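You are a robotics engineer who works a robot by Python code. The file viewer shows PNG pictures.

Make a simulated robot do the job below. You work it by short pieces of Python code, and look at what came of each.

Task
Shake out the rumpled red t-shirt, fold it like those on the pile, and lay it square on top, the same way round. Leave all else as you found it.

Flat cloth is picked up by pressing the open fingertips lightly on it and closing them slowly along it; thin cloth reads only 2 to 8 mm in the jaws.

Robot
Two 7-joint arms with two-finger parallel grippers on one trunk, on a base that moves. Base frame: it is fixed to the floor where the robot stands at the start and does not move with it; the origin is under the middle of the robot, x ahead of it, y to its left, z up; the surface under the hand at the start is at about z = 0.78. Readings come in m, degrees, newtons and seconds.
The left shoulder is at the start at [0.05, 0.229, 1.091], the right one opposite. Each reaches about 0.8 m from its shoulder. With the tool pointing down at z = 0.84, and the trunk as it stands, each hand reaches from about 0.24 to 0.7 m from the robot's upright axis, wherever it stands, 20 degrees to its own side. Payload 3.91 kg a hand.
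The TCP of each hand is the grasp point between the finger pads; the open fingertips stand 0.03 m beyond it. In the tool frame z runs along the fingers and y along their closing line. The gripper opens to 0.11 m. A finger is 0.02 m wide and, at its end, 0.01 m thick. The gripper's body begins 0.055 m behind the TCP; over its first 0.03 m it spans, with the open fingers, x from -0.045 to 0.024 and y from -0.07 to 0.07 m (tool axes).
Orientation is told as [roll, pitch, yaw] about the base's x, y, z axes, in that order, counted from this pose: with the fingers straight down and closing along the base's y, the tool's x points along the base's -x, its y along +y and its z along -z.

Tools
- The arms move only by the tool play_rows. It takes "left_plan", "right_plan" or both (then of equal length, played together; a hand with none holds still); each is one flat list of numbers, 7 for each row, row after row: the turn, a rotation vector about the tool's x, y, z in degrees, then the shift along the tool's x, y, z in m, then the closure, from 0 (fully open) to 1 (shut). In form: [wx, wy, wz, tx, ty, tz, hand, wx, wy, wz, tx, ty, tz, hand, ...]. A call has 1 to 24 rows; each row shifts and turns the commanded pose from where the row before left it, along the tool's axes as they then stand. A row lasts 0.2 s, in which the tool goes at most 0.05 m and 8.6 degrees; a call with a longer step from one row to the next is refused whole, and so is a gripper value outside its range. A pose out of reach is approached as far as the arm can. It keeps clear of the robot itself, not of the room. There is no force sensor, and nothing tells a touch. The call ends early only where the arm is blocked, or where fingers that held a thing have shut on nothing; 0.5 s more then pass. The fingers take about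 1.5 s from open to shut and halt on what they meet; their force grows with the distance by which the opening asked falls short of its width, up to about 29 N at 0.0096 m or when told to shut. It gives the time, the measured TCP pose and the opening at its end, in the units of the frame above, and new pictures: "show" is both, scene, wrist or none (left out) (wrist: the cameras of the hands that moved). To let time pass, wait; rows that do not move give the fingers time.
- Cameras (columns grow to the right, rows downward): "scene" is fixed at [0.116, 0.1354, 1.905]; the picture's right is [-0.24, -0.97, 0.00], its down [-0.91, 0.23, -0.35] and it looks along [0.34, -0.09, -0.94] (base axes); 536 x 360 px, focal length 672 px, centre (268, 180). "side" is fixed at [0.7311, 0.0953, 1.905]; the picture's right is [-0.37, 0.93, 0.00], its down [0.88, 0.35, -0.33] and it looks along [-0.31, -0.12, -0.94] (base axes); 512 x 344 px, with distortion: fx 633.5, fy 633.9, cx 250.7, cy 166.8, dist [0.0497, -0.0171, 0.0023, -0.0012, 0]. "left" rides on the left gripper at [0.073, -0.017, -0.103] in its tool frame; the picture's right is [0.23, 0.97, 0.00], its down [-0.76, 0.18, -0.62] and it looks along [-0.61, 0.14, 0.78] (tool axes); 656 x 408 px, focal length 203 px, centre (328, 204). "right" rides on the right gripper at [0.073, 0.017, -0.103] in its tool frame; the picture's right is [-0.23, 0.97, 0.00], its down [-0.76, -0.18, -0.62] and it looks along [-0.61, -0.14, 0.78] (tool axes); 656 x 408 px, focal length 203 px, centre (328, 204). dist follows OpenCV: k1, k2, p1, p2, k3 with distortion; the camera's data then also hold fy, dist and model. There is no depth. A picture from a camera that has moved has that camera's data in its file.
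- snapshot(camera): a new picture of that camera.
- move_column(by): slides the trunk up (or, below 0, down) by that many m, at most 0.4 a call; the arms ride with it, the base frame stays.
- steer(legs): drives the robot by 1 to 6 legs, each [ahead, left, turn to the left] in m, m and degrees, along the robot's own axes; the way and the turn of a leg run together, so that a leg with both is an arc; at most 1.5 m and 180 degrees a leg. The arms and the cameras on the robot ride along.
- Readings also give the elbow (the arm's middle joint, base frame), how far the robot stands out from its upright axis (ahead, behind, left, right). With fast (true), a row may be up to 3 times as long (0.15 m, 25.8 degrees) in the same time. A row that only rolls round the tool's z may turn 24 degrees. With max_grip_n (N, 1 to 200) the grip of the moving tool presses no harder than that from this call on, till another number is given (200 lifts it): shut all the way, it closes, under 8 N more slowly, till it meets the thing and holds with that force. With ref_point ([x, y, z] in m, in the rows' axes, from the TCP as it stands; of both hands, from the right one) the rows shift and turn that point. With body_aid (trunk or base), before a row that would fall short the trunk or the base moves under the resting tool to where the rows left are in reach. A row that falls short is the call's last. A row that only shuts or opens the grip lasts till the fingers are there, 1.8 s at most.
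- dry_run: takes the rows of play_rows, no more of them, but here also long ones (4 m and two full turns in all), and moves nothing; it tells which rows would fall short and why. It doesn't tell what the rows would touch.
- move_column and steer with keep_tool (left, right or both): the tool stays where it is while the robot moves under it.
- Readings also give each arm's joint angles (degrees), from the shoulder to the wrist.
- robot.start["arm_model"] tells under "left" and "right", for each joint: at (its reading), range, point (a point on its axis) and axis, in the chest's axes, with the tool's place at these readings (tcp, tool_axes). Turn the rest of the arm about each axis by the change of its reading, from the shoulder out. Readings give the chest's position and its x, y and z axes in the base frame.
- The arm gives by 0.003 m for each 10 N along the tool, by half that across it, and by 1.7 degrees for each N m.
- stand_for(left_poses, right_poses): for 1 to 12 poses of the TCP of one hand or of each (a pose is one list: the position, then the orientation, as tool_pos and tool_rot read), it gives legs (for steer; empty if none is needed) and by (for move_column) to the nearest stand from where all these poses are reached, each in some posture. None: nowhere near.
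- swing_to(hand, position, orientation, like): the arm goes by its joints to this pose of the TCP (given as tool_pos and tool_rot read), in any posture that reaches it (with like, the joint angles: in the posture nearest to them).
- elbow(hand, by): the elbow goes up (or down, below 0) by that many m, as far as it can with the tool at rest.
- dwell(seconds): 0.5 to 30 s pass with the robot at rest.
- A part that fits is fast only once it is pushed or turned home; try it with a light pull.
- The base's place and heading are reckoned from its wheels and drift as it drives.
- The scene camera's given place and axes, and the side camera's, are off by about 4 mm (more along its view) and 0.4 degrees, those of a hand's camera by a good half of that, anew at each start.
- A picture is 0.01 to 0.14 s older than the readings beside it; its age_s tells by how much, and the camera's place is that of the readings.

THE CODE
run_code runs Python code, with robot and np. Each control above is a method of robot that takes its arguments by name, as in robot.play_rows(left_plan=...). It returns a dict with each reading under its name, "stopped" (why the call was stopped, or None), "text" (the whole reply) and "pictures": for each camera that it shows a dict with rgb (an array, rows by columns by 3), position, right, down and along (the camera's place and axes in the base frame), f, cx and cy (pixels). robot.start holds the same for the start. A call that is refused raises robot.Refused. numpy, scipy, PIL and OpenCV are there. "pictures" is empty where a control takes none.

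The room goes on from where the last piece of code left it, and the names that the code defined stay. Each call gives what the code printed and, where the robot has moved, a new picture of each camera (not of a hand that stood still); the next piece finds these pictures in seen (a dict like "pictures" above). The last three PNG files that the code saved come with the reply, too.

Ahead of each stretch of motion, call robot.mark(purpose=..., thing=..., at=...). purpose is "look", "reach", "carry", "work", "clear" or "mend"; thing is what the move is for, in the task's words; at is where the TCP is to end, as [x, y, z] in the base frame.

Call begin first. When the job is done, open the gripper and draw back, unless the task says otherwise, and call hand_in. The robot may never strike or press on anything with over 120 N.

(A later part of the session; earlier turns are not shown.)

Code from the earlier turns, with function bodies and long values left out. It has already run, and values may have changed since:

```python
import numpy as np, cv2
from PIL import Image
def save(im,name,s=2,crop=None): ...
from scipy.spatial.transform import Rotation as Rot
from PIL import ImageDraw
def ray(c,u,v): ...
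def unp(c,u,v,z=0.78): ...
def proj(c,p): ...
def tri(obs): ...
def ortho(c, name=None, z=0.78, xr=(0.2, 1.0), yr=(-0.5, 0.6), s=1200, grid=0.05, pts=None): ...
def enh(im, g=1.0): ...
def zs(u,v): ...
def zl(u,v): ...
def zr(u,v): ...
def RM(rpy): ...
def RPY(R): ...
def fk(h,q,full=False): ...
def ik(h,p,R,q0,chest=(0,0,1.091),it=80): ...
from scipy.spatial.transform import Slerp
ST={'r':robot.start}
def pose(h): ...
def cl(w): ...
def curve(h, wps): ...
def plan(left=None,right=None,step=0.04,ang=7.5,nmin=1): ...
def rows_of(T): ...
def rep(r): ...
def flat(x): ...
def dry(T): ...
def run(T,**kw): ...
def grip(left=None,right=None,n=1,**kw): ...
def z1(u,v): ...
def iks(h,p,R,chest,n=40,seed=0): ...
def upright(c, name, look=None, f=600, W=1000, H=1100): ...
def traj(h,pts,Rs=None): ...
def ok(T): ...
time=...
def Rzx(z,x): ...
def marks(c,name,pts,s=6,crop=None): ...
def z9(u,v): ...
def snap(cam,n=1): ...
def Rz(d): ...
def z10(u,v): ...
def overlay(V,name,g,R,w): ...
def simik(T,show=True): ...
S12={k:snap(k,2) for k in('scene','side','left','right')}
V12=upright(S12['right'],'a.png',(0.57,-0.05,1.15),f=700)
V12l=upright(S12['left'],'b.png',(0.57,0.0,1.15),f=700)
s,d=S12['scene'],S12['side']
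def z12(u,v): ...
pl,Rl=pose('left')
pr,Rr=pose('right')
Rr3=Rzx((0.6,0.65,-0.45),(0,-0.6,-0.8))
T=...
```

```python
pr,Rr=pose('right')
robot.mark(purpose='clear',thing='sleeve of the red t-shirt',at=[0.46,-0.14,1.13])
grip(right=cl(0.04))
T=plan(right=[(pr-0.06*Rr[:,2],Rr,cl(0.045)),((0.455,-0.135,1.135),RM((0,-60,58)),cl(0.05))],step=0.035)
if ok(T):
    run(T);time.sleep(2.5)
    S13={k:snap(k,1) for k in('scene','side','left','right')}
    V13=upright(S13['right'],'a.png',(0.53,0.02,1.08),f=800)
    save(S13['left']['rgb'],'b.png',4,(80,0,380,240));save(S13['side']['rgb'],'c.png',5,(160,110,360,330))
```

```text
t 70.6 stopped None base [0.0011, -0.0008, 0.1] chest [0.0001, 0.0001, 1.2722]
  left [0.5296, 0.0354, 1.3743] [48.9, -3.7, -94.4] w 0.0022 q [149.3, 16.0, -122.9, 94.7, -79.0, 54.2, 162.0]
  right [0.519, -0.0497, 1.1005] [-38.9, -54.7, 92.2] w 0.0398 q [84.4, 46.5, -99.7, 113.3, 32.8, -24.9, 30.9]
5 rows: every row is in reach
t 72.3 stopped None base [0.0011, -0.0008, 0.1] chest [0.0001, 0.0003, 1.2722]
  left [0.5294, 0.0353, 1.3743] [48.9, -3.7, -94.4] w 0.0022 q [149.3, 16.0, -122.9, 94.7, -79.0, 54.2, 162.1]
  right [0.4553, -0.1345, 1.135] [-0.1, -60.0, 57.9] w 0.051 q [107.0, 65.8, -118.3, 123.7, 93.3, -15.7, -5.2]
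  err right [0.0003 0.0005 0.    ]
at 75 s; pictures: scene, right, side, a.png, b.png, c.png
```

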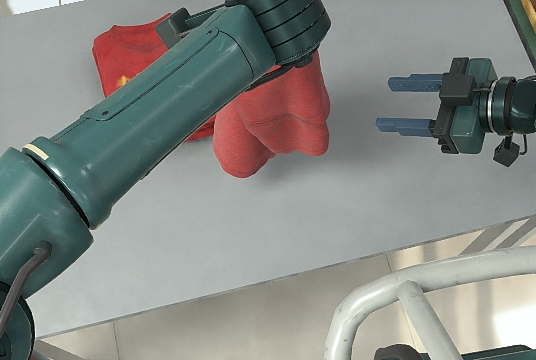

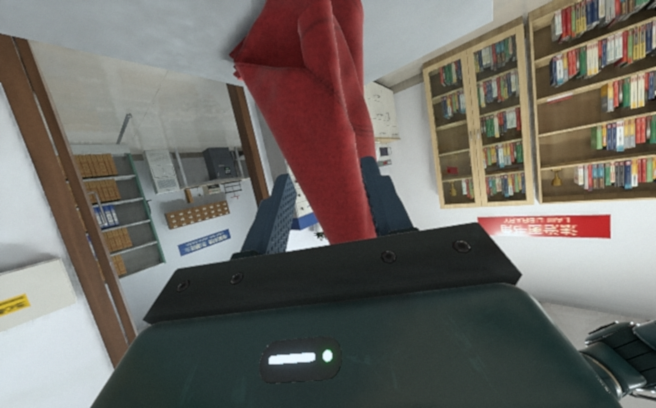

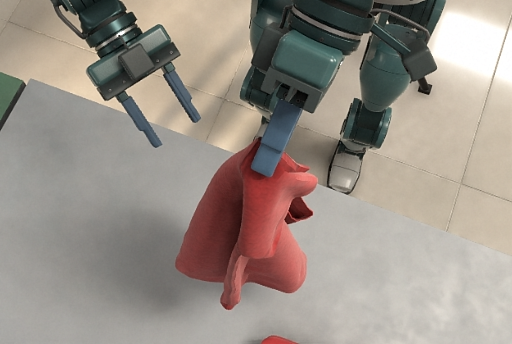

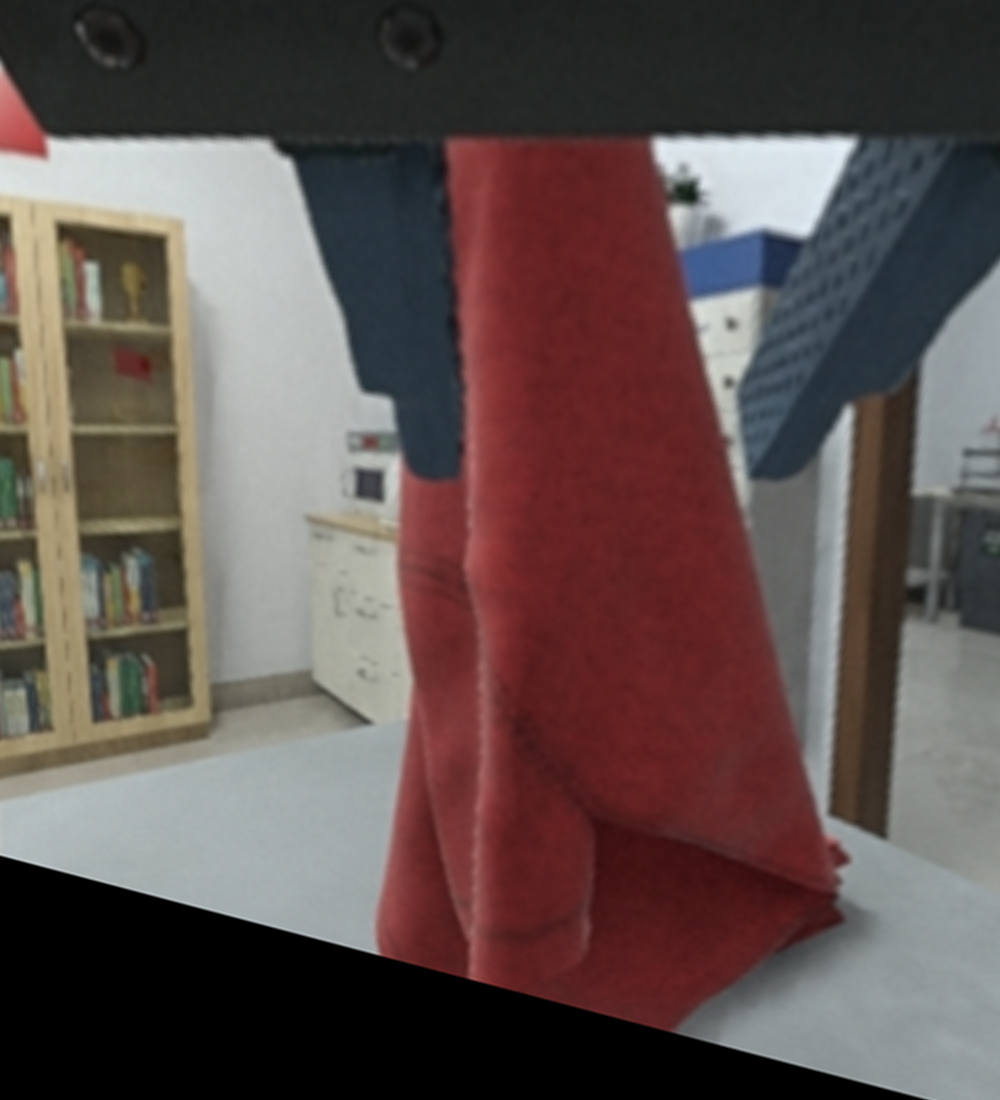

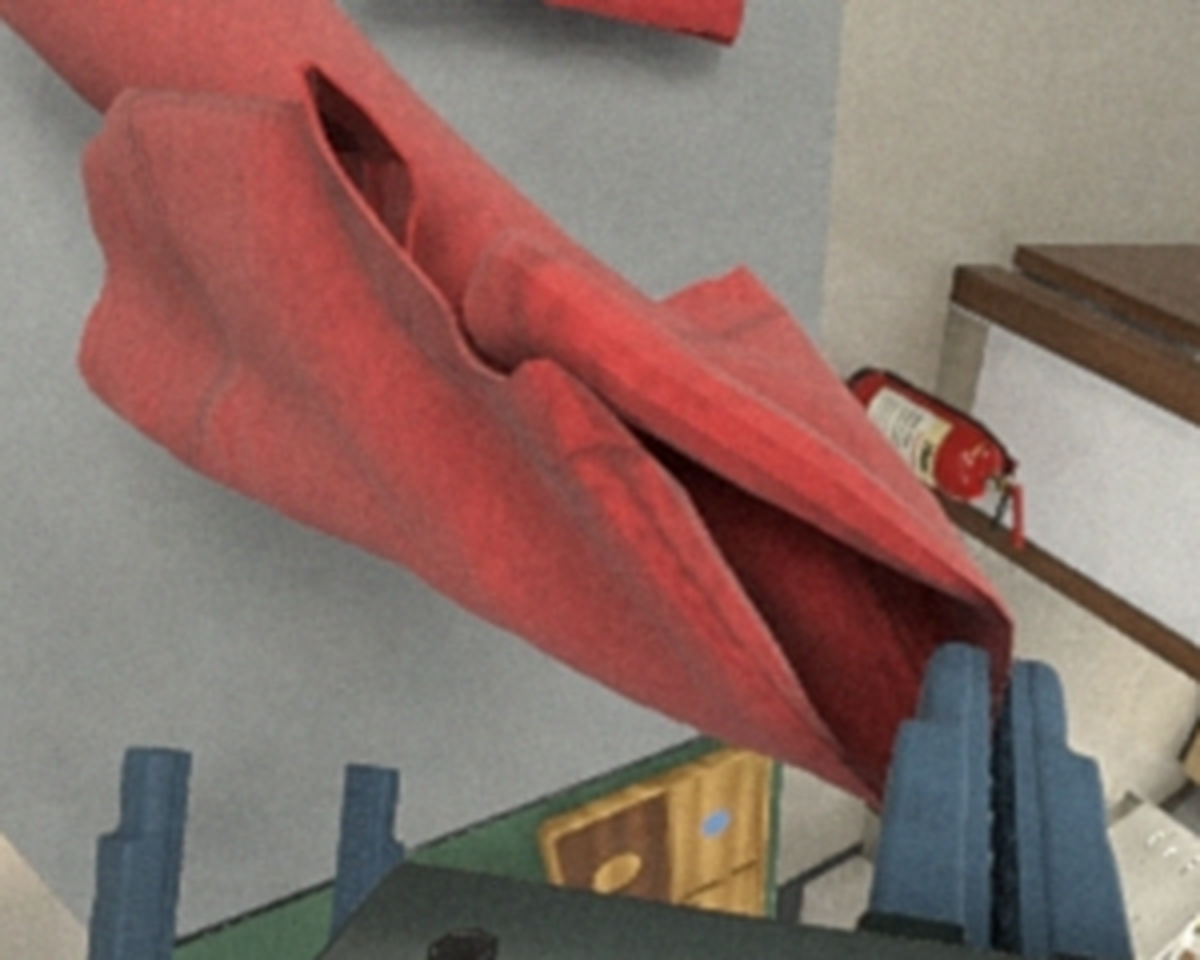

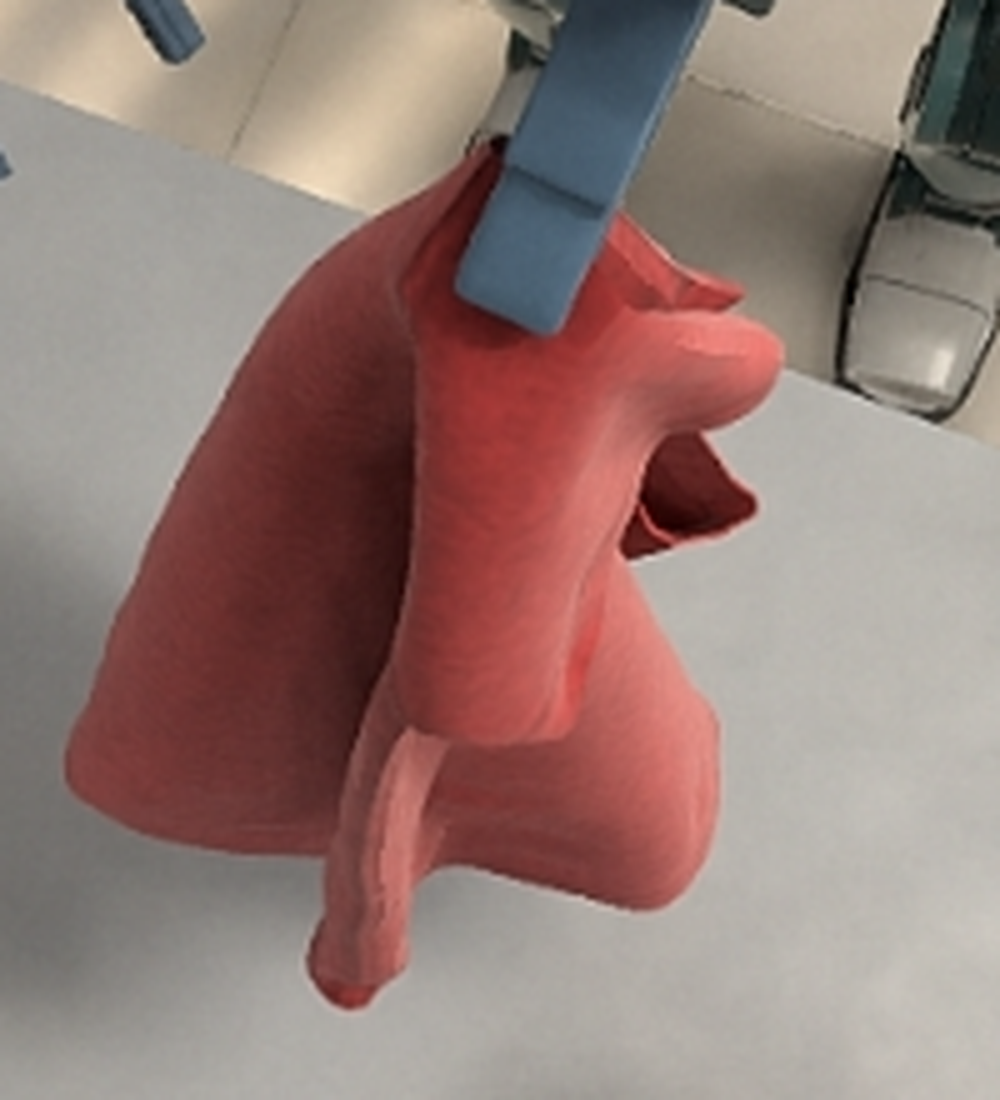

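```python
s,d,l=S13['scene'],S13['side'],S13['left']
def zl13(u,v):return (l,80+u/4-.5,v/4-.5)
def zd13(u,v):return (d,160+u/5-.5,110+v/5-.5)
for n,o in dict(hpsR=[zl13(310,68),zd13(755,510)],hpsL=[zl13(545,362),zd13(742,293)],tip=[zl13(125,95),(s,232,176)],tip2=[zl13(115,110),(V13,402,565)],tip3=[(s,240,177),(V13,402,565)],pit=[(s,325,125),(V13,595,820)],
   ).items():
    p,e=tri(o);print(n,p.round(3),e)
save(s['rgb'],'a.png',7,(190,40,350,190))
ch=np.array(ST['r']['chest position'])
pl,Rl=pose('left')
for ang,tilt in [(110,35),(120,30),(130,30),(140,25)]:
    Rn=Rz(ang)@Rzx((np.sin(np.radians(tilt)),-0.1,-np.cos(np.radians(tilt))),(0,1,0))
    for p in [(0.53,0.06,1.37),(0.5,0.1,1.37)]:
        q,e=ik('left',p,Rn,[140,20,-110,80,95,-90,60],ch);print(ang,tilt,p,q.round(0),round(e,3))
```

```text
hpsR [0.522 0.084 1.176] [0.0037, 0.0037]
hpsL [0.51  0.068 1.286] [0.0028, 0.0028]
tip [0.507 0.064 0.96 ] [0.0362, 0.0362]
tip2 [0.504 0.05  1.072] [0.0003, 0.0003]
tip3 [0.479 0.075 1.057] [0.0359, 0.0359]
pit [ 0.513 -0.056  1.009] [0.0022, 0.0022]
110 35 (0.53, 0.06, 1.37) [ 127.  -19. -143.   20.  127. -112.   37.] 0.091
110 35 (0.5, 0.1, 1.37) [ 137.  -13. -144.   42.  137. -112.   42.] 0.032
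120 30 (0.53, 0.06, 1.37) [ 127.  -17. -141.   20.  133. -112.   48.] 0.09
120 30 (0.5, 0.1, 1.37) [ 135.  -12. -144.   37.  141. -112.   51.] 0.044
130 30 (0.53, 0.06, 1.37) [ 126.  -16. -136.   20.  131. -112.   59.] 0.101
130 30 (0.5, 0.1, 1.37) [ 129.  -15. -144.   24.  141. -112.   57.] 0.085
140 25 (0.53, 0.06, 1.37) [ 126.  -15. -133.   20.  135. -112.   72.] 0.098
140 25 (0.5, 0.1, 1.37) [ 130.  -12. -144.   26.  147. -112.   69.] 0.074
at 75 s; pictures: a.png
```

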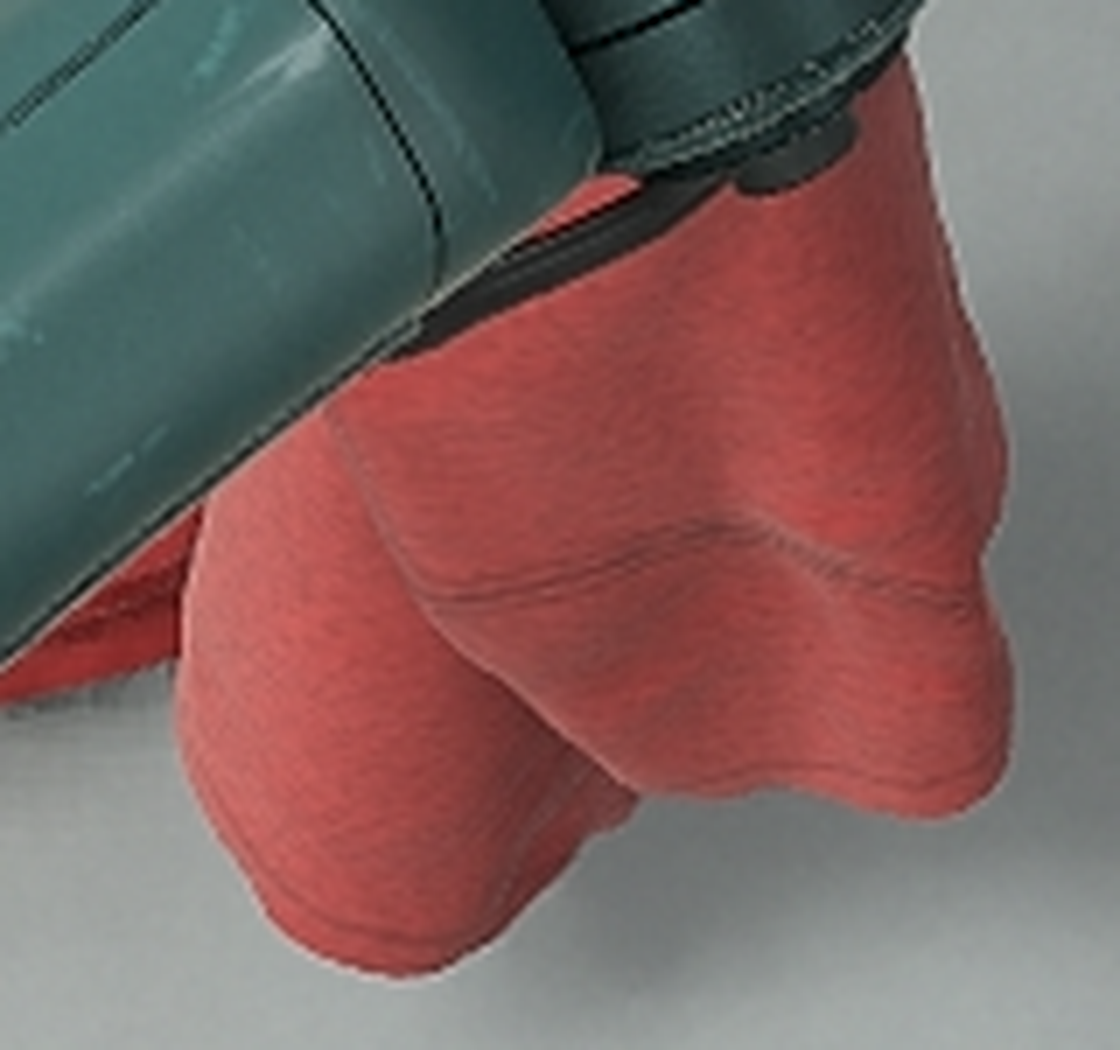

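```python
print(tri([(s,190+420/7-.5,40+600/7-.5),(V13,402,565)]), unp(s,245,178,0.85),unp(s,245,178,0.9))
def Rt(az,tilt,roll):
    # tool pointing to azimuth az, tilted from straight down; roll 0: camera underneath, -90: camera on its left
    return RM((0,-tilt,az))@Rot.from_euler('z',-roll,degrees=True).as_matrix()
print(np.abs(Rt(-8,49,-85)-Rl).max())
for p in [(0.5,0.1,1.34),(0.48,0.18,1.34),(0.46,0.24,1.34)]:
  for az,tilt in [(30,45),(45,45),(60,45),(75,45),(90,45)]:
    roll=-85+(100-(az+8))
    q,e=ik('left',p,Rt(az,tilt,roll),[130,20,-110,80,85,-95,30],ch,150);print(p,az,roll,q.round(0),round(e,3))
```

```text
(array([0.5081514 , 0.05891694, 1.07090677]), [0.0002, 0.0002]) [0.51869853 0.06904362 0.85      ] [0.49961329 0.07218847 0.9       ]
0.0054615420823937305
(0.5, 0.1, 1.34) 30 -23 [ 133.   19. -105.   96.   86.  -96.   77.] 0.0
(0.5, 0.1, 1.34) 45 -38 [ 133.   13. -107.   88.   90. -104.   71.] 0.0
(0.5, 0.1, 1.34) 60 -53 [ 131.    7. -109.   79.   94. -111.   64.] 0.0
(0.5, 0.1, 1.34) 75 -68 [ 135.   -2. -122.   67.  107. -112.   54.] 0.0
(0.5, 0.1, 1.34) 90 -83 [ 138.  -12. -141.   55.  126. -112.   40.] 0.0
(0.48, 0.18, 1.34) 30 -23 [ 137.   34. -107.  108.   85.  -96.   73.] 0.0
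(0.48, 0.18, 1.34) 45 -38 [ 136.   27. -109.  102.   88. -103.   69.] 0.0
(0.48, 0.18, 1.34) 60 -53 [ 135.   21. -111.   94.   92. -110.   64.] 0.0
(0.48, 0.18, 1.34) 75 -68 [ 138.   14. -120.   84.  102. -112.   57.] 0.0
(0.48, 0.18, 1.34) 90 -83 [ 141.    6. -132.   75.  115. -112.   47.] 0.0
(0.46, 0.24, 1.34) 30 -23 [ 140.   46. -108.  115.   83.  -96.   68.] 0.0
(0.46, 0.24, 1.34) 45 -38 [ 140.   39. -111.  110.   86. -103.   66.] 0.0
(0.46, 0.24, 1.34) 60 -53 [ 139.   32. -113.  103.   90. -110.   62.] 0.0
(0.46, 0.24, 1.34) 75 -68 [ 141.   25. -121.   95.   98. -112.   56.] 0.0
(0.46, 0.24, 1.34) 90 -83 [ 144.   17. -132.   86.  110. -112.   48.] 0.0
at 75 s; pictures: none, as the robot has not moved
```

```python
qa=np.array(ST['r']['left_joint angles'])
Rn=Rt(62,47,-52);pn=np.array([0.49,0.13,1.36])
qb,e=ik('left',pn,Rn,[135,18,-112,90,95,-108,62],ch,150);print(qb.round(0),e)
for s_ in np.linspace(0,1,9):
    P_,R_=fk('left',qa+(qb-qa)*s_);print((P_+ch).round(3),R_[:,2].round(2),R_[:,0].round(2))
```

```text
[ 136.   10. -112.   82.   95. -112.   64.] 4.1947840239206476e-05
[0.53  0.036 1.375] [ 0.75 -0.1  -0.66] [ 0.08  0.99 -0.06]
[ 0.503 -0.052  1.381] [ 0.58 -0.53 -0.62] [ 0.33  0.85 -0.41]
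[ 0.491 -0.11   1.434] [ 0.49 -0.8  -0.34] [ 0.43  0.56 -0.71]
[ 0.509 -0.121  1.5  ] [ 0.57 -0.82  0.02] [ 0.43  0.28 -0.86]
[ 0.551 -0.084  1.542] [ 0.76 -0.6   0.24] [ 0.38  0.11 -0.92]
[ 0.592 -0.019  1.534] [ 0.95 -0.22  0.21] [ 0.23  0.06 -0.97]
[0.602 0.051 1.48 ] [ 0.98  0.17 -0.07] [-0.08  0.06 -0.99]
[0.566 0.103 1.409] [ 0.77  0.47 -0.43] [-0.51  0.04 -0.86]
[0.49 0.13 1.36] [ 0.34  0.65 -0.68] [-0.89 -0.   -0.45]
at 75 s; pictures: none, as the robot has not moved
```

```python
Rn=Rt(55,50,-32);pn=np.array([0.55,0.115,1.365])
qb,e=ik('left',pn,Rn,[135,18,-112,90,95,-108,62],ch,150);print(qb.round(0),e)
T=plan(right=[((0.41,-0.19,1.12),RM((0,-58,55)))])
if e<1e-3 and ok(T):
    robot.mark(purpose='mend',thing='red t-shirt: turn its free shoulder toward the right hand',at=list(pn))
    run(T)
    r=robot.swing_to(hand='left',position=[float(x) for x in pn],orientation=[float(x) for x in RPY(Rn)],like=[float(x) for x in qb]);rep(r)
    time.sleep(2.5)
    S14={k:snap(k,1) for k in('scene','side','left','right')}
    V14=upright(S14['right'],'a.png',(0.55,0.1,1.08),f=1100)
    save(S14['left']['rgb'],'b.png',2);save(S14['scene']['rgb'],'c.png',5,(90,0,350,200))
```

```text
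[ 132.    5. -114.   70.   88. -105.   72.] 7.101526647574627e-06
2 rows: every row is in reach
t 77.9 stopped None base [0.0011, -0.0008, 0.1] chest [0.0002, 0.0003, 1.2722]
  left [0.5296, 0.0355, 1.3742] [48.9, -3.7, -94.4] w 0.0022 q [149.3, 16.0, -122.9, 94.7, -79.0, 54.2, 162.1]
  right [0.4099, -0.1894, 1.1209] [0.5, -58.0, 54.6] w 0.051 q [106.6, 81.8, -118.9, 131.4, 96.3, -21.8, -14.6]
  err right [-0.0001  0.0006  0.0009]
Traceback (most recent call last):
  File "code39", line 8, in <module>
    r=robot.swing_to(hand='left',position=[float(x) for x in pn],orientation=[float(x) for x in RPY(Rn)],like=[float(x) for x in qb]);rep(r)
Refused: it found no way there; nothing moved
at 78 s; pictures: scene, right, side
```

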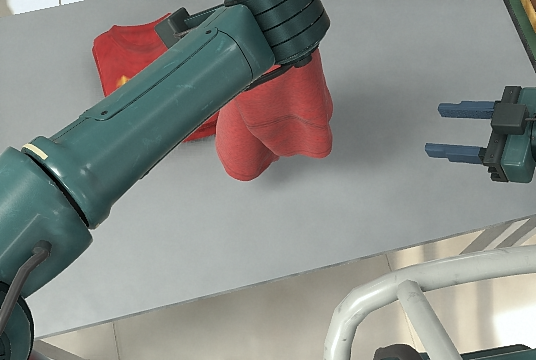

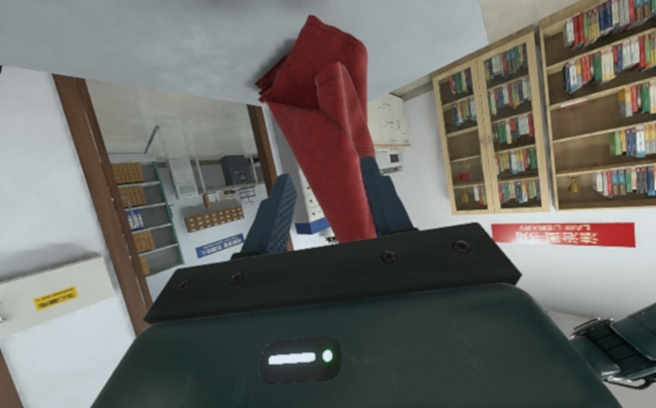

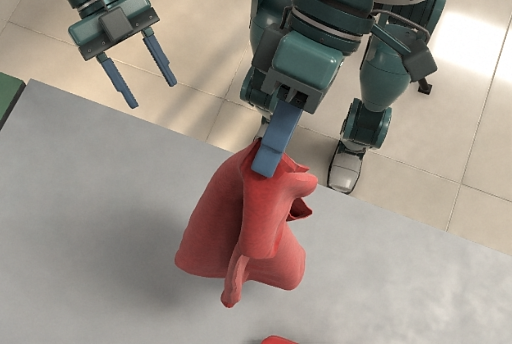

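```python
qa=np.array(ST['r']['left_joint angles'])
def dev(h,qa,qb):
    A=fk(h,qa)[0];B=fk(h,qb)[0];m=0;lo=9
    for s_ in np.linspace(0,1,21):
        P_=fk(h,qa+(qb-qa)*s_)[0];t=np.clip((P_-A)@(B-A)/max(1e-9,(B-A)@(B-A)),0,1);m=max(m,np.linalg.norm(P_-A-t*(B-A)));lo=min(lo,P_[2]-min(A[2],B[2]))
    return round(m,3),round(lo,3)
for az,tilt,roll in [(-20,55,-65),(-10,55,-65),(-30,55,-55),(-30,60,-55)]:
    Rm=Rt(az,tilt,roll);pm=np.array([0.535,0.055,1.375])
    qm,e=ik('left',pm,Rm,[149,16,-123,95,100,-54,0],ch,150);print(az,tilt,roll,qm.round(0),round(e,4),dev('left',qa,qm))
```

```text
-20 55 -65 [ 148.   26. -123.  101.   94.  -43.   -6.] 0.0001 (np.float64(0.148), np.float64(-0.014))
-10 55 -65 [ 151.   20. -126.  101.   92.  -48.    6.] 0.0 (np.float64(0.154), np.float64(-0.013))
-30 55 -55 [ 144.   31. -120.  101.  100.  -39.  -12.] 0.0 (np.float64(0.144), np.float64(-0.015))
-30 60 -55 [ 146.   32. -123.  104.   91.  -34.   -3.] 0.0 (np.float64(0.134), np.float64(-0.017))
at 78 s; pictures: none, as the robot has not moved
```

```python
Rm=Rt(-15,55,-62);pm=np.array([0.535,0.06,1.375])
qm,e=ik('left',pm,Rm,[149,16,-123,95,100,-54,0],ch,150)
r=robot.swing_to(hand='left',position=[float(x) for x in pm],orientation=[float(x) for x in RPY(Rm)],like=[float(x) for x in qm]);rep(r)
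T=plan(left=[(pn,Rn)],ang=6)
if ok(T):
    run(T)
    time.sleep(2.5)
    S14={k:snap(k,1) for k in('scene','side','left','right')}
    V14=upright(S14['right'],'a.png',(0.55,0.1,1.08),f=1100)
    save(S14['left']['rgb'],'b.png',2);save(S14['scene']['rgb'],'c.png',5,(90,0,350,200))
```

```text
Traceback (most recent call last):
  File "code41", line 4, in <module>
    r=robot.swing_to(hand='left',position=[float(x) for x in pm],orientation=[float(x) for x in RPY(Rm)],like=[float(x) for x in qm]);rep(r)
Refused: it found no way there; nothing moved
at 79 s; pictures: scene, side
```

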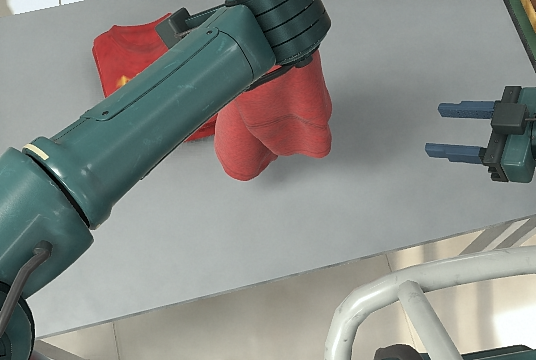

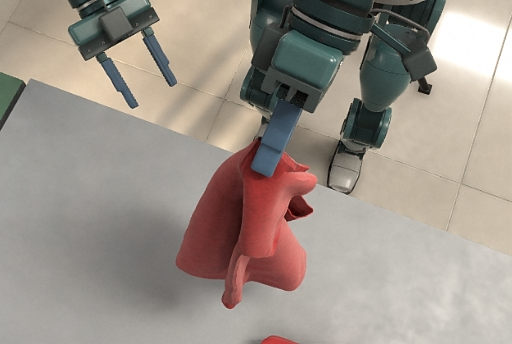

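```python
def ikpos(h,p,q0,ch):
    q=np.array(q0,float)
    for k in range(60):
        P_,RR,pts,ax=fk(h,q,True);e=np.array(p)-ch-P_
        if np.linalg.norm(e)<1e-4:break
        J=np.cross(ax,P_-pts).T[:,:4];dq=np.degrees(J.T@np.linalg.solve(J@J.T+1e-5*np.eye(3),e));q[:4]+=dq*min(1,8/np.abs(dq).max())
    return q
qa=np.array(ST['r']['left_joint angles']);q1=qa.copy();q1[5]=14
pm=np.array([0.535,0.045,1.385])
q1=ikpos('left',pm,q1,ch);R1=fk('left',q1)[1];print(q1.round(0),R1.round(2))
T=plan(left=[(pm,R1)],ang=7)
if ok(T):
    run(T)
    q2=np.array(ST['r']['left_joint angles']);pl,Rl=pose('left')
    done=False
    for Rm in (Rt(-15,55,-62),Slerp([0,1],Rot.from_matrix([Rl,Rt(-15,55,-62)]))(0.4).as_matrix(),Rl):
        q3=q2.copy();q3[4]+=180;q3[5]*=-1;q3[6]-=180
        q3,e=ik('left',pl+[0,0.01,0],Rm,q3,ch,150);print(q3.round(0),e)
        try:
            r=robot.swing_to(hand='left',position=[float(x) for x in pl+[0,0.01,0]],orientation=[float(x) for x in RPY(Rm)],like=[float(x) for x in q3]);rep(r);done=True;break
        except robot.Refused as ex:print(ex)
    if done:
        T=plan(left=[(pn,Rn)],ang=6)
        if ok(T):
            run(T);time.sleep(2.5)
            S14={k:snap(k,1) for k in('scene','side','left','right')}
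            V14=upright(S14['right'],'a.png',(0.55,0.1,1.08),f=1100)
            save(S14['left']['rgb'],'b.png',2);save(S14['scene']['rgb'],'c.png',5,(90,0,350,200))
```

```text
[ 151.   30. -133.  105.  -79.   14.  162.] [[ 0.38  0.6   0.71]
 [ 0.78  0.2  -0.59]
 [-0.49  0.78 -0.39]]
5 rows: every row is in reach
t 80.3 stopped None base [0.0011, -0.0008, 0.1] chest [0.0, 0.0002, 1.2722]
  left [0.5343, 0.0452, 1.3857] [63.6, -29.5, -116.1] w 0.0022 q [141.4, 36.2, -119.8, 105.0, -90.1, 24.3, 165.6]
  right [0.4102, -0.1893, 1.1209] [0.5, -57.9, 54.6] w 0.051 q [106.6, 81.6, -118.8, 131.3, 96.4, -21.8, -14.6]
  err left [-0.0007  0.0002  0.0007]
[ 150.   23. -123.  100.   94.  -47.    2.] 8.402268375692802e-05
it found no way there; nothing moved
[ 146.   32. -122.  105.   89.  -33.   -6.] 5.260401365598963e-06
it found no way there; nothing moved
[ 141.   38. -120.  105.   91.  -25.  -17.] 1.2418171632784843e-05
it found no way there; nothing moved
at 81 s; pictures: scene, left, side
```

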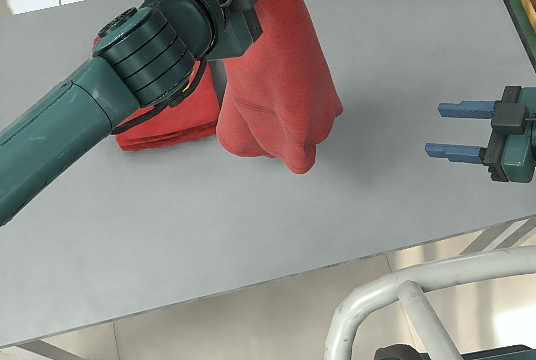

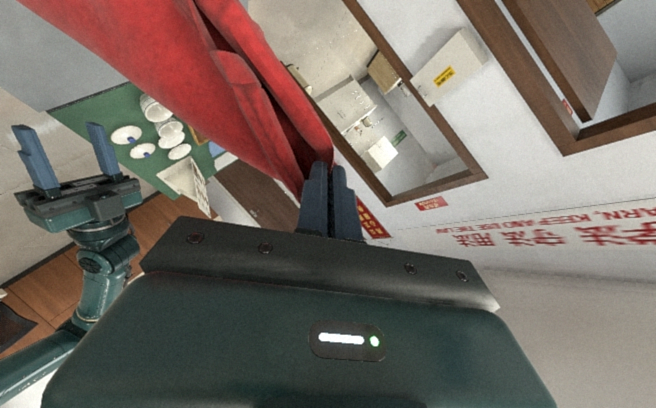

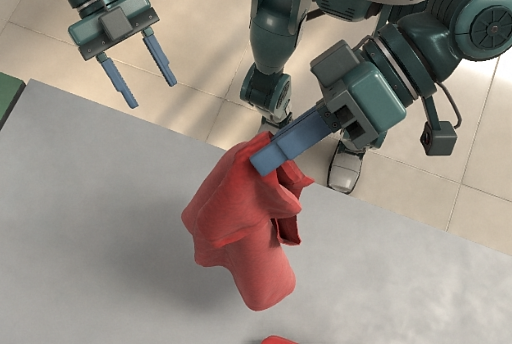

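```python
qa=np.array(ST['r']['left_joint angles']);pl,Rl=pose('left')
def jpath(h,keys,p0,p1,n=6):
    q=np.array(ST['r'][h+'_joint angles']);w=[];K=np.array([q[4:]]+keys,float)
    N=n*len(keys)
    for i in range(1,N+1):
        s_=i/n;q[4:]=[np.interp(s_,np.arange(len(K)),K[:,j]) for j in range(3)]
        p=p0+(p1-p0)*i/N;q=ikpos(h,p,q,ch);w.append((p,fk(h,q)[1]))
    return w
cands={'A':[[-20,14,160],[30,0,125],[80,-25,75]],'B':[[0,15,150],[80,12,75],[85,-25,70]],'C':[[-40,0,150],[20,-14,110],[80,-25,70]],'D':[[10,18,140],[10,-18,140],[80,-25,75]]}
TT={}
for k,keys in cands.items():
    w=jpath('left',keys,pl,np.array([0.545,0.07,1.385]))
    TT[k]=plan(left=w+[(pn,Rn)],ang=8);print(k);ok(TT[k])
```

```text
A
24 rows: every row is in reach
B
26 rows: left hand would fall short: row 16, 17, 18, 19, 20, 21, 22, 23, 24 (row 16: joint 3, 7 at its end (1 is at the shoulder); short by 0.003 m and 10.0 degrees; another posture of the arm reaches the last pose; with body_aid the robot looks for a place from which the rows are in reach)
C
21 rows: every row is in reach
D
26 rows: every row is in reach
at 82 s; pictures: scene, side
```

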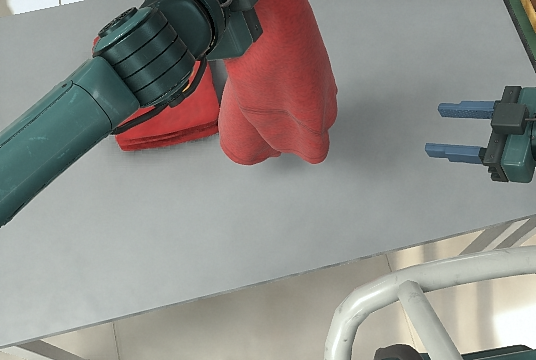

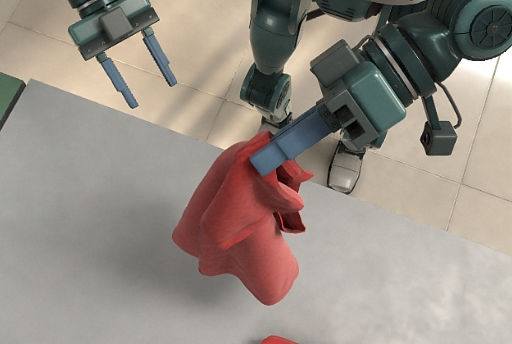

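```python
robot.mark(purpose='mend',thing='red t-shirt: turn its free shoulder toward the right hand',at=list(pn))
run(TT['C']);time.sleep(2.5)
S14={k:snap(k,1) for k in('scene','side','left','right')}
V14=upright(S14['right'],'a.png',(0.55,0.1,1.08),f=1100)
save(S14['left']['rgb'],'b.png',2);save(S14['scene']['rgb'],'c.png',5,(90,0,350,200))
```

```text
t 88.6 stopped None base [0.0011, -0.0008, 0.1] chest [0.0001, 0.0001, 1.2722]
  left [0.5508, 0.1138, 1.3647] [32.2, -40.7, 10.7] w 0.0025 q [140.7, -0.8, -129.2, 69.7, 102.0, -94.9, 71.0]
  right [0.4101, -0.1896, 1.1205] [0.5, -57.9, 54.6] w 0.051 q [106.5, 81.7, -118.9, 131.3, 96.3, -21.7, -14.7]
  err left [ 0.0008 -0.0012 -0.0003]
at 92 s; pictures: scene, left, side, a.png, b.png, c.png
```

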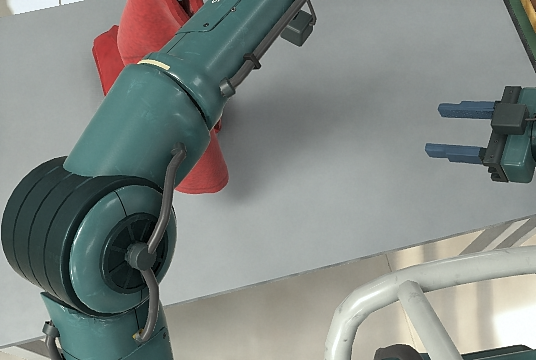

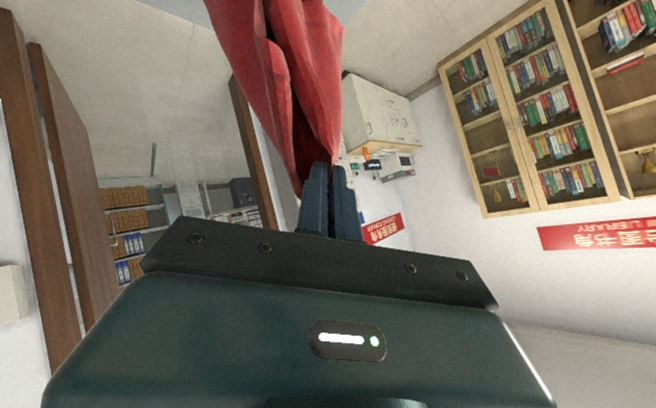

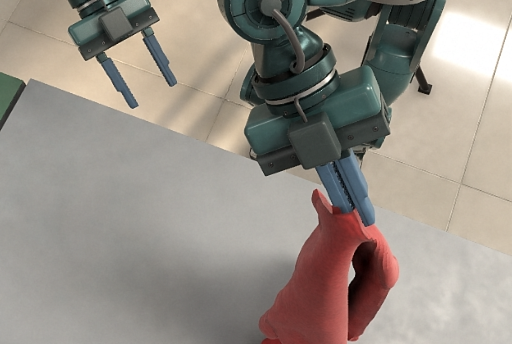

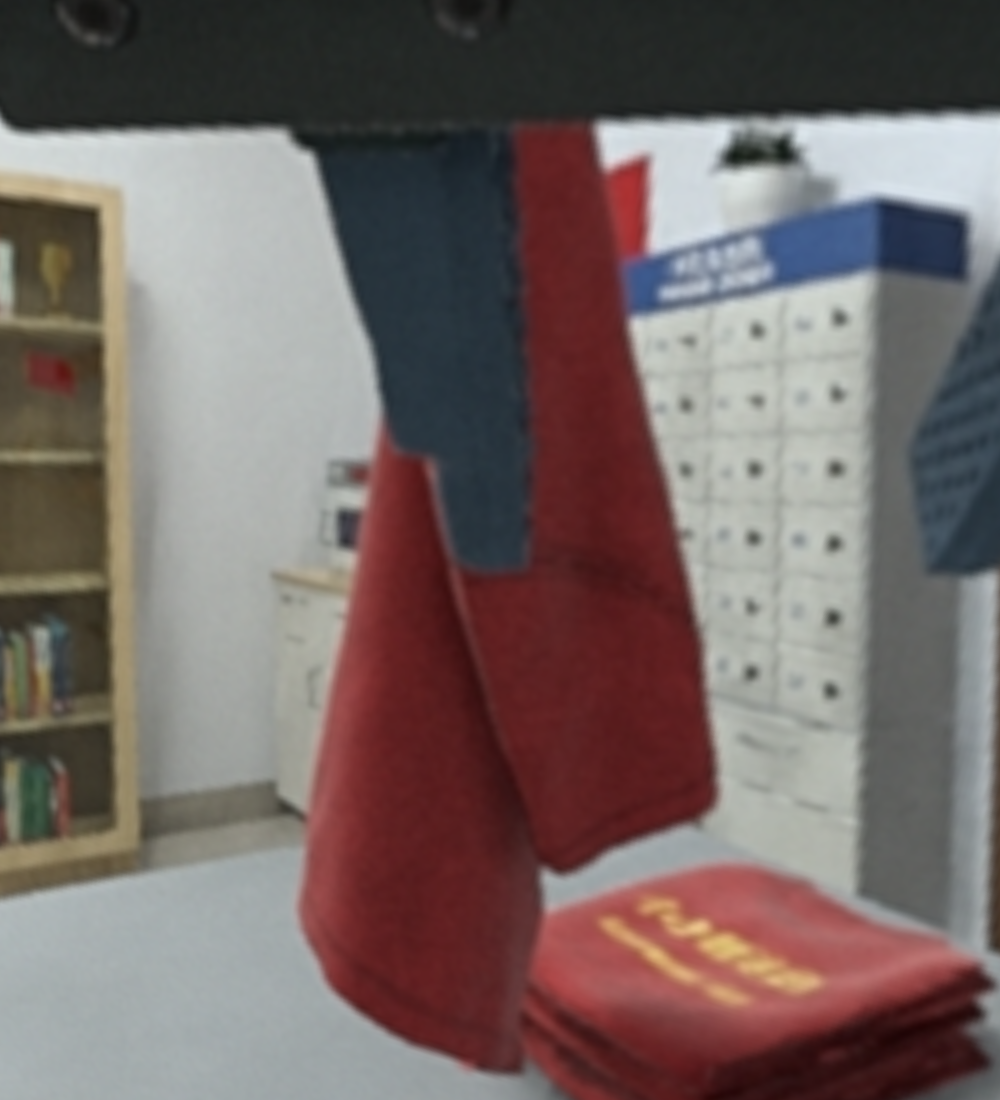

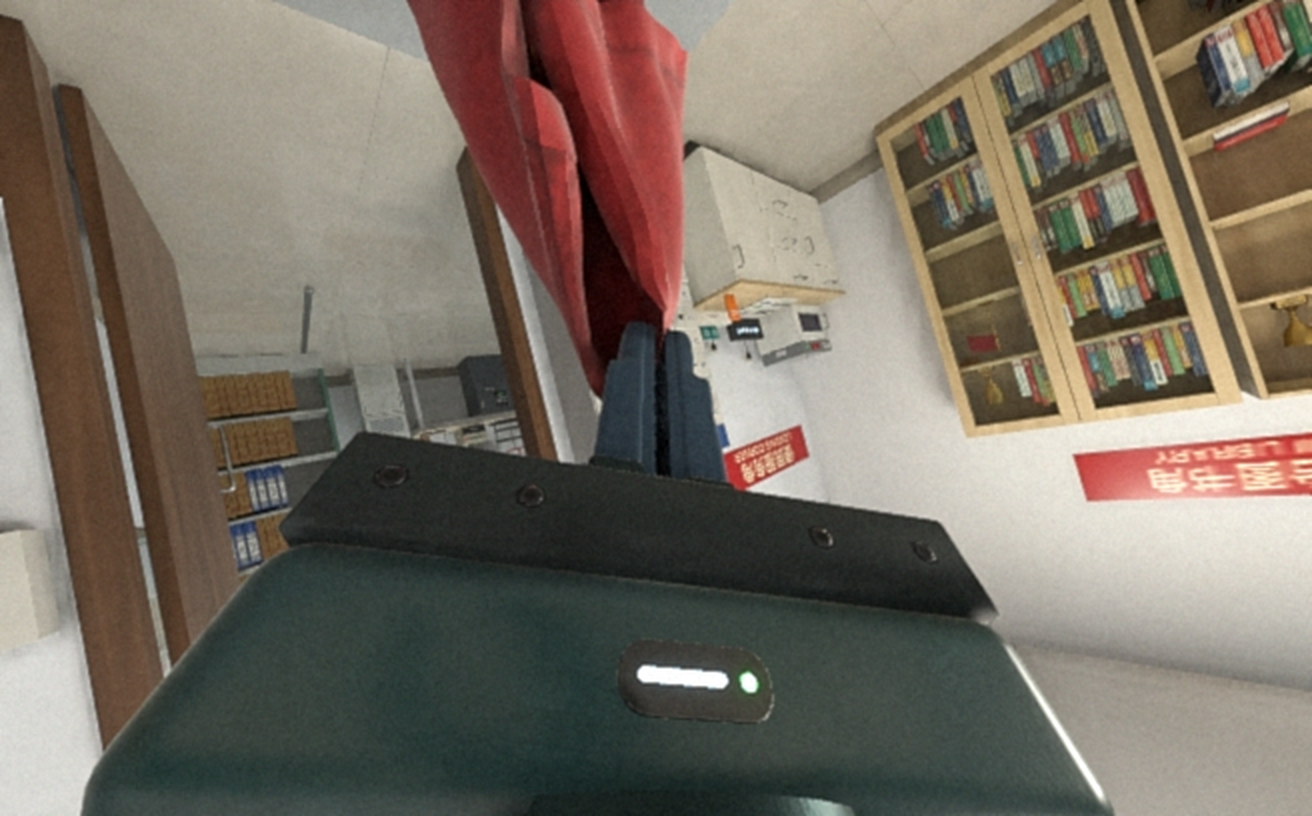

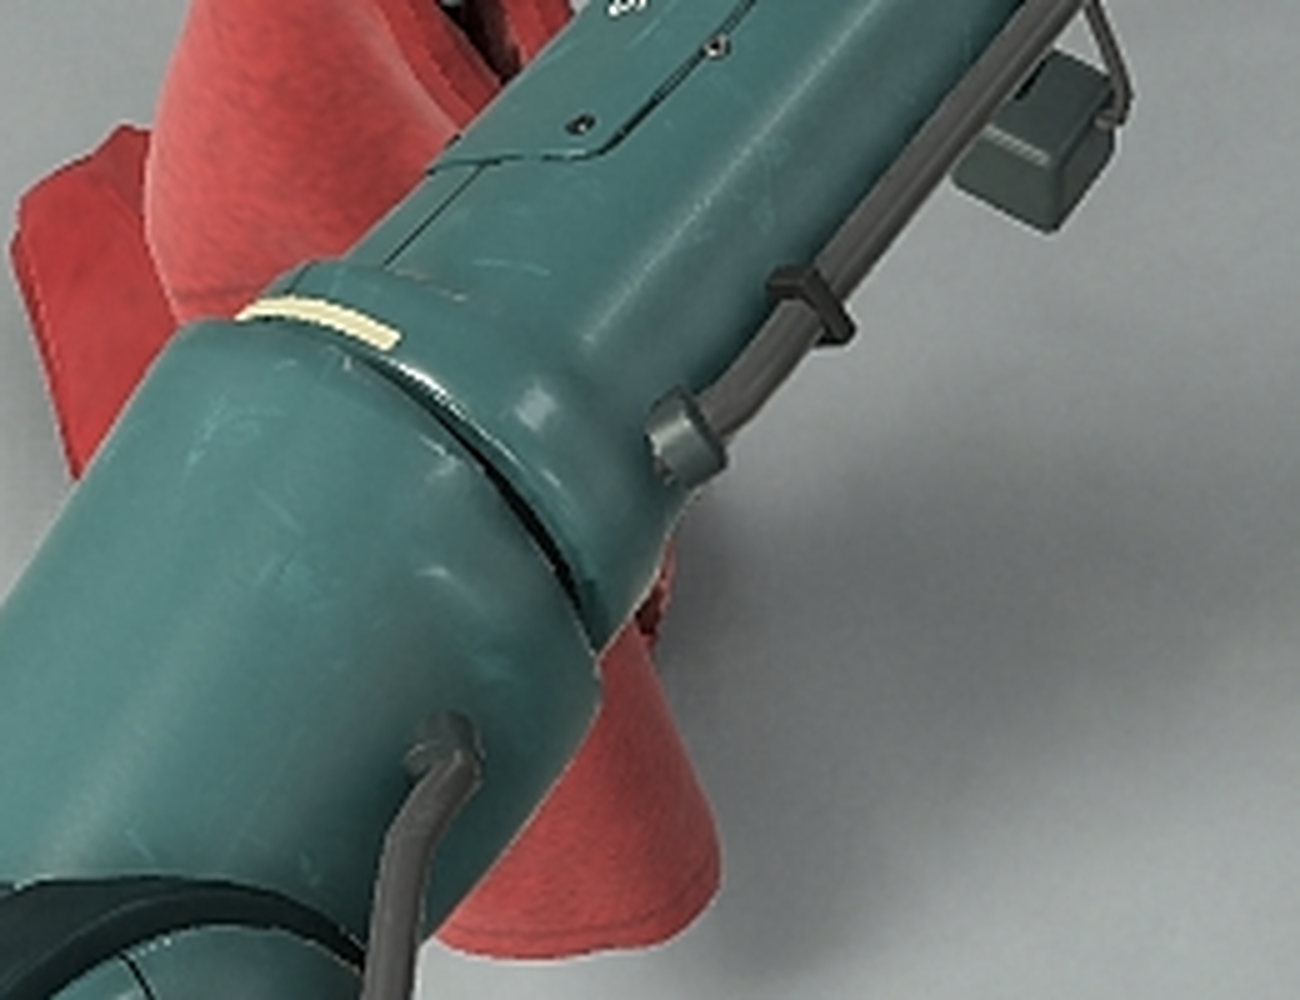

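```python
def epi(c1,uvs,c2,name,crop,s=6,ts=np.arange(0.25,0.55,0.02)):
    x0,y0,x1,y1=crop
    I=Image.fromarray(c2['rgb'][y0:y1,x0:x1]).resize(((x1-x0)*s,(y1-y0)*s),Image.LANCZOS);D=ImageDraw.Draw(I)
    for (u,v),col in zip(uvs,[(0,255,0),(0,255,255),(255,255,0),(255,255,255)]):
        o,dd=ray(c1,u,v)
        for t in ts:
            a_,b_=proj(c2,o+t*dd);a_=(a_+.5-x0)*s;b_=(b_+.5-y0)*s;D.ellipse([a_-2,b_-2,a_+2,b_+2],fill=col);D.text((a_+3,b_),'%d'%round(t*100),fill=col)
    I.save(name)
epi(V14,[(455,555),(555,870),(715,800)],S14['side'],'a.png',(220,160,420,344))
o,dd=ray(V14,455,555);print([(t,(o+t*dd).round(3)) for t in(0.38,0.40,0.42,0.44)])
o,dd=ray(V14,555,870);print([(t,(o+t*dd).round(3)) for t in(0.42,0.44,0.46,0.48)])
o,dd=ray(V14,715,800);print([(t,(o+t*dd).round(3)) for t in(0.46,0.48,0.5,0.52)])
```

```text
[(0.38, array([0.503, 0.051, 1.083])), (0.4, array([0.512, 0.069, 1.082])), (0.42, array([0.522, 0.086, 1.08 ])), (0.44, array([0.531, 0.104, 1.078]))]
[(0.42, array([0.541, 0.045, 0.966])), (0.44, array([0.551, 0.061, 0.959])), (0.46, array([0.562, 0.076, 0.952])), (0.48, array([0.572, 0.092, 0.945]))]
[(0.46, array([0.617, 0.045, 0.981])), (0.48, array([0.63 , 0.059, 0.975])), (0.5, array([0.643, 0.073, 0.969])), (0.52, array([0.656, 0.087, 0.963]))]
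at 92 s; pictures: a.png
```

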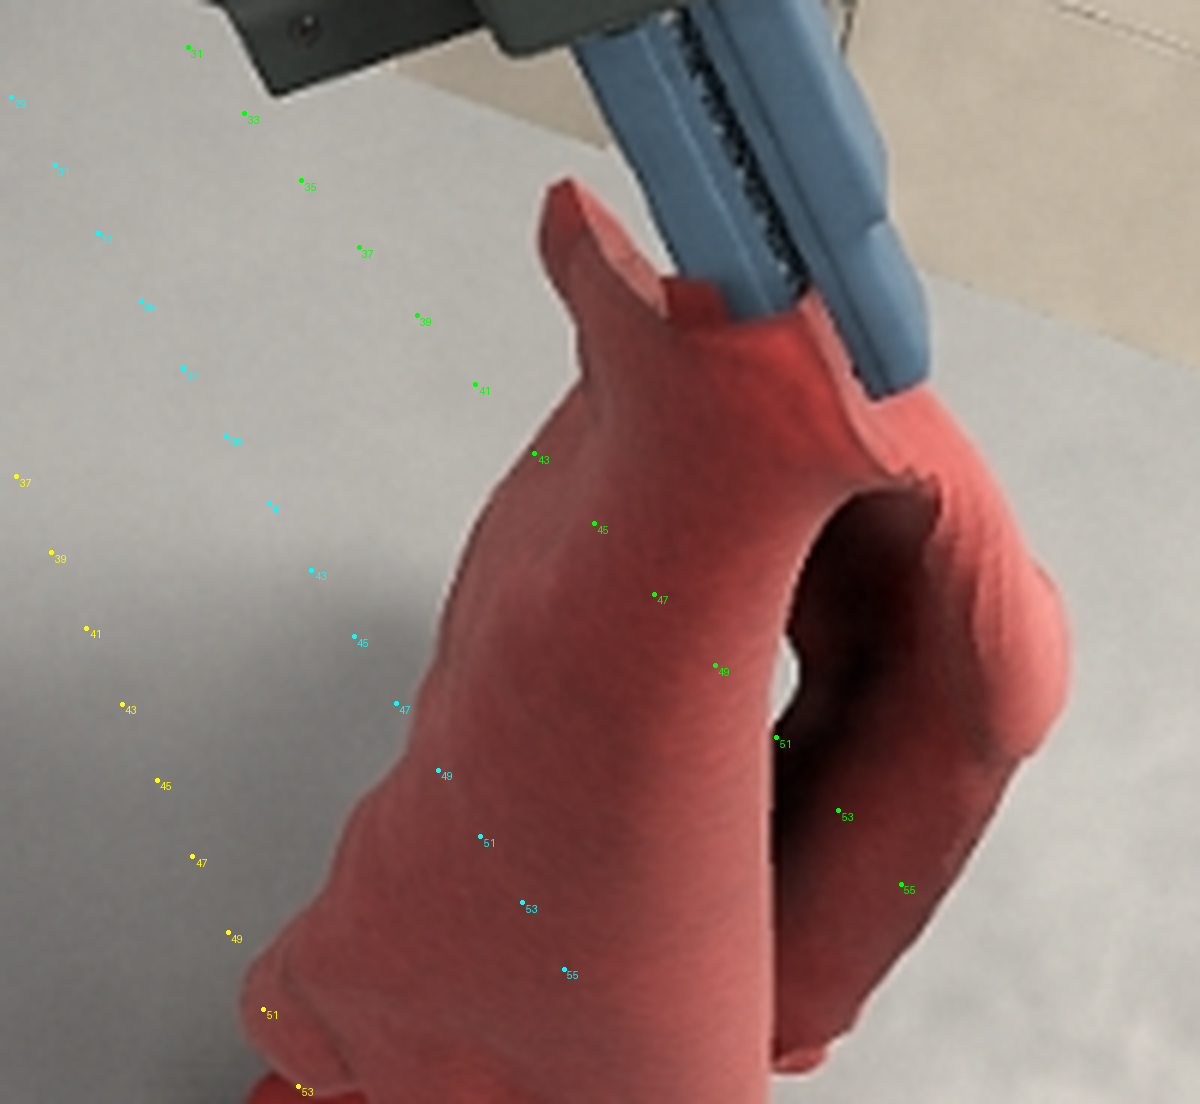

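```python
gr=np.array([0.526,0.095,1.085])
for az,pit in [(15,-60),(20,-60),(25,-62),(30,-65)]:
    Rg=RM((0,pit,az))
    T=plan(right=[(gr-0.085*Rg[:,2],Rg,cl(0.035)),(gr,Rg)])
    o=simik(T,False);print(az,pit,o['right'][-3],o['right'][-1]);ok(T)
```

```text
15 -60 (array([ 84.,   9., -95., 112.,  23., -87.,  92.]), 0.0) (array([ 81.,   7., -98.,  97.,  19., -75.,  90.]), 0.0)
10 rows: every row is in reach
20 -60 (array([ 85.,  12., -95., 114.,  22., -81.,  89.]), 0.0) (array([ 81.,   9., -98.,  99.,  19., -70.,  87.]), 0.0)
10 rows: every row is in reach
25 -62 (array([ 83.,  17., -95., 117.,  19., -76.,  86.]), 0.0) (array([ 80.,  12., -97., 100.,  16., -64.,  84.]), 0.0)
9 rows: every row is in reach
30 -65 (array([ 79.,  21., -94., 118.,  13., -69.,  82.]), 0.0) (array([ 77.,  15., -95., 101.,  11., -59.,  81.]), 0.0)
9 rows: every row is in reach
at 93 s; pictures: scene, side
```

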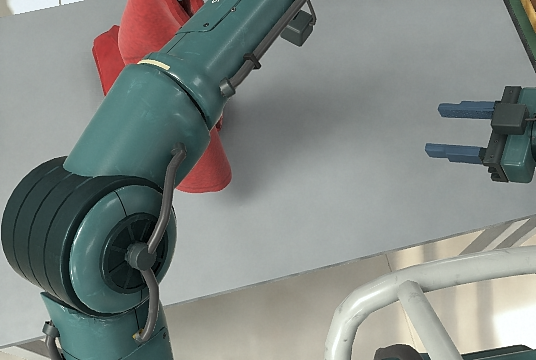

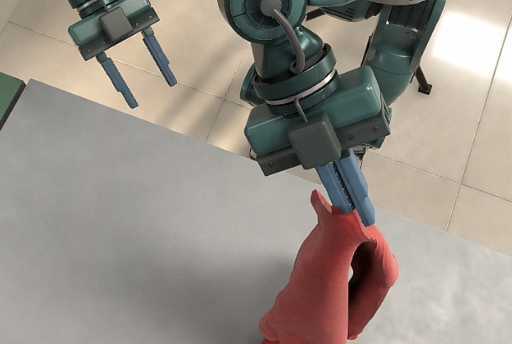

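```python
Rg=RM((0,-64,18))
T=plan(right=[((0.415,-0.03,1.125),RM((0,-62,30)),cl(0.04)),(gr-0.08*Rg[:,2],Rg,cl(0.035))])
if ok(T):
    robot.mark(purpose='reach',thing='shoulder of the red t-shirt',at=list(gr))
    run(T);time.sleep(1.5)
    S15={k:snap(k,1) for k in('scene','side','right')}
    V15=upright(S15['right'],'a.png',gr,f=800)
    overlay(V15,'a.png',gr,Rg,0.035)
```

```text
7 rows: every row is in reach
t 95.4 stopped None base [0.0011, -0.0008, 0.1] chest [-0.0001, -0.0002, 1.271]
  left [0.5506, 0.1145, 1.3652] [32.1, -40.6, 10.6] w 0.0025 q [140.8, -0.6, -129.1, 69.6, 102.0, -95.0, 70.8]
  right [0.4574, 0.0722, 1.1196] [0.1, -64.0, 17.9] w 0.0339 q [77.1, 12.4, -92.2, 116.4, 12.6, -87.0, 87.2]
  err right [-0.0002 -0.0006 -0.0005]
at 96 s; pictures: scene, right, side, a.png
```

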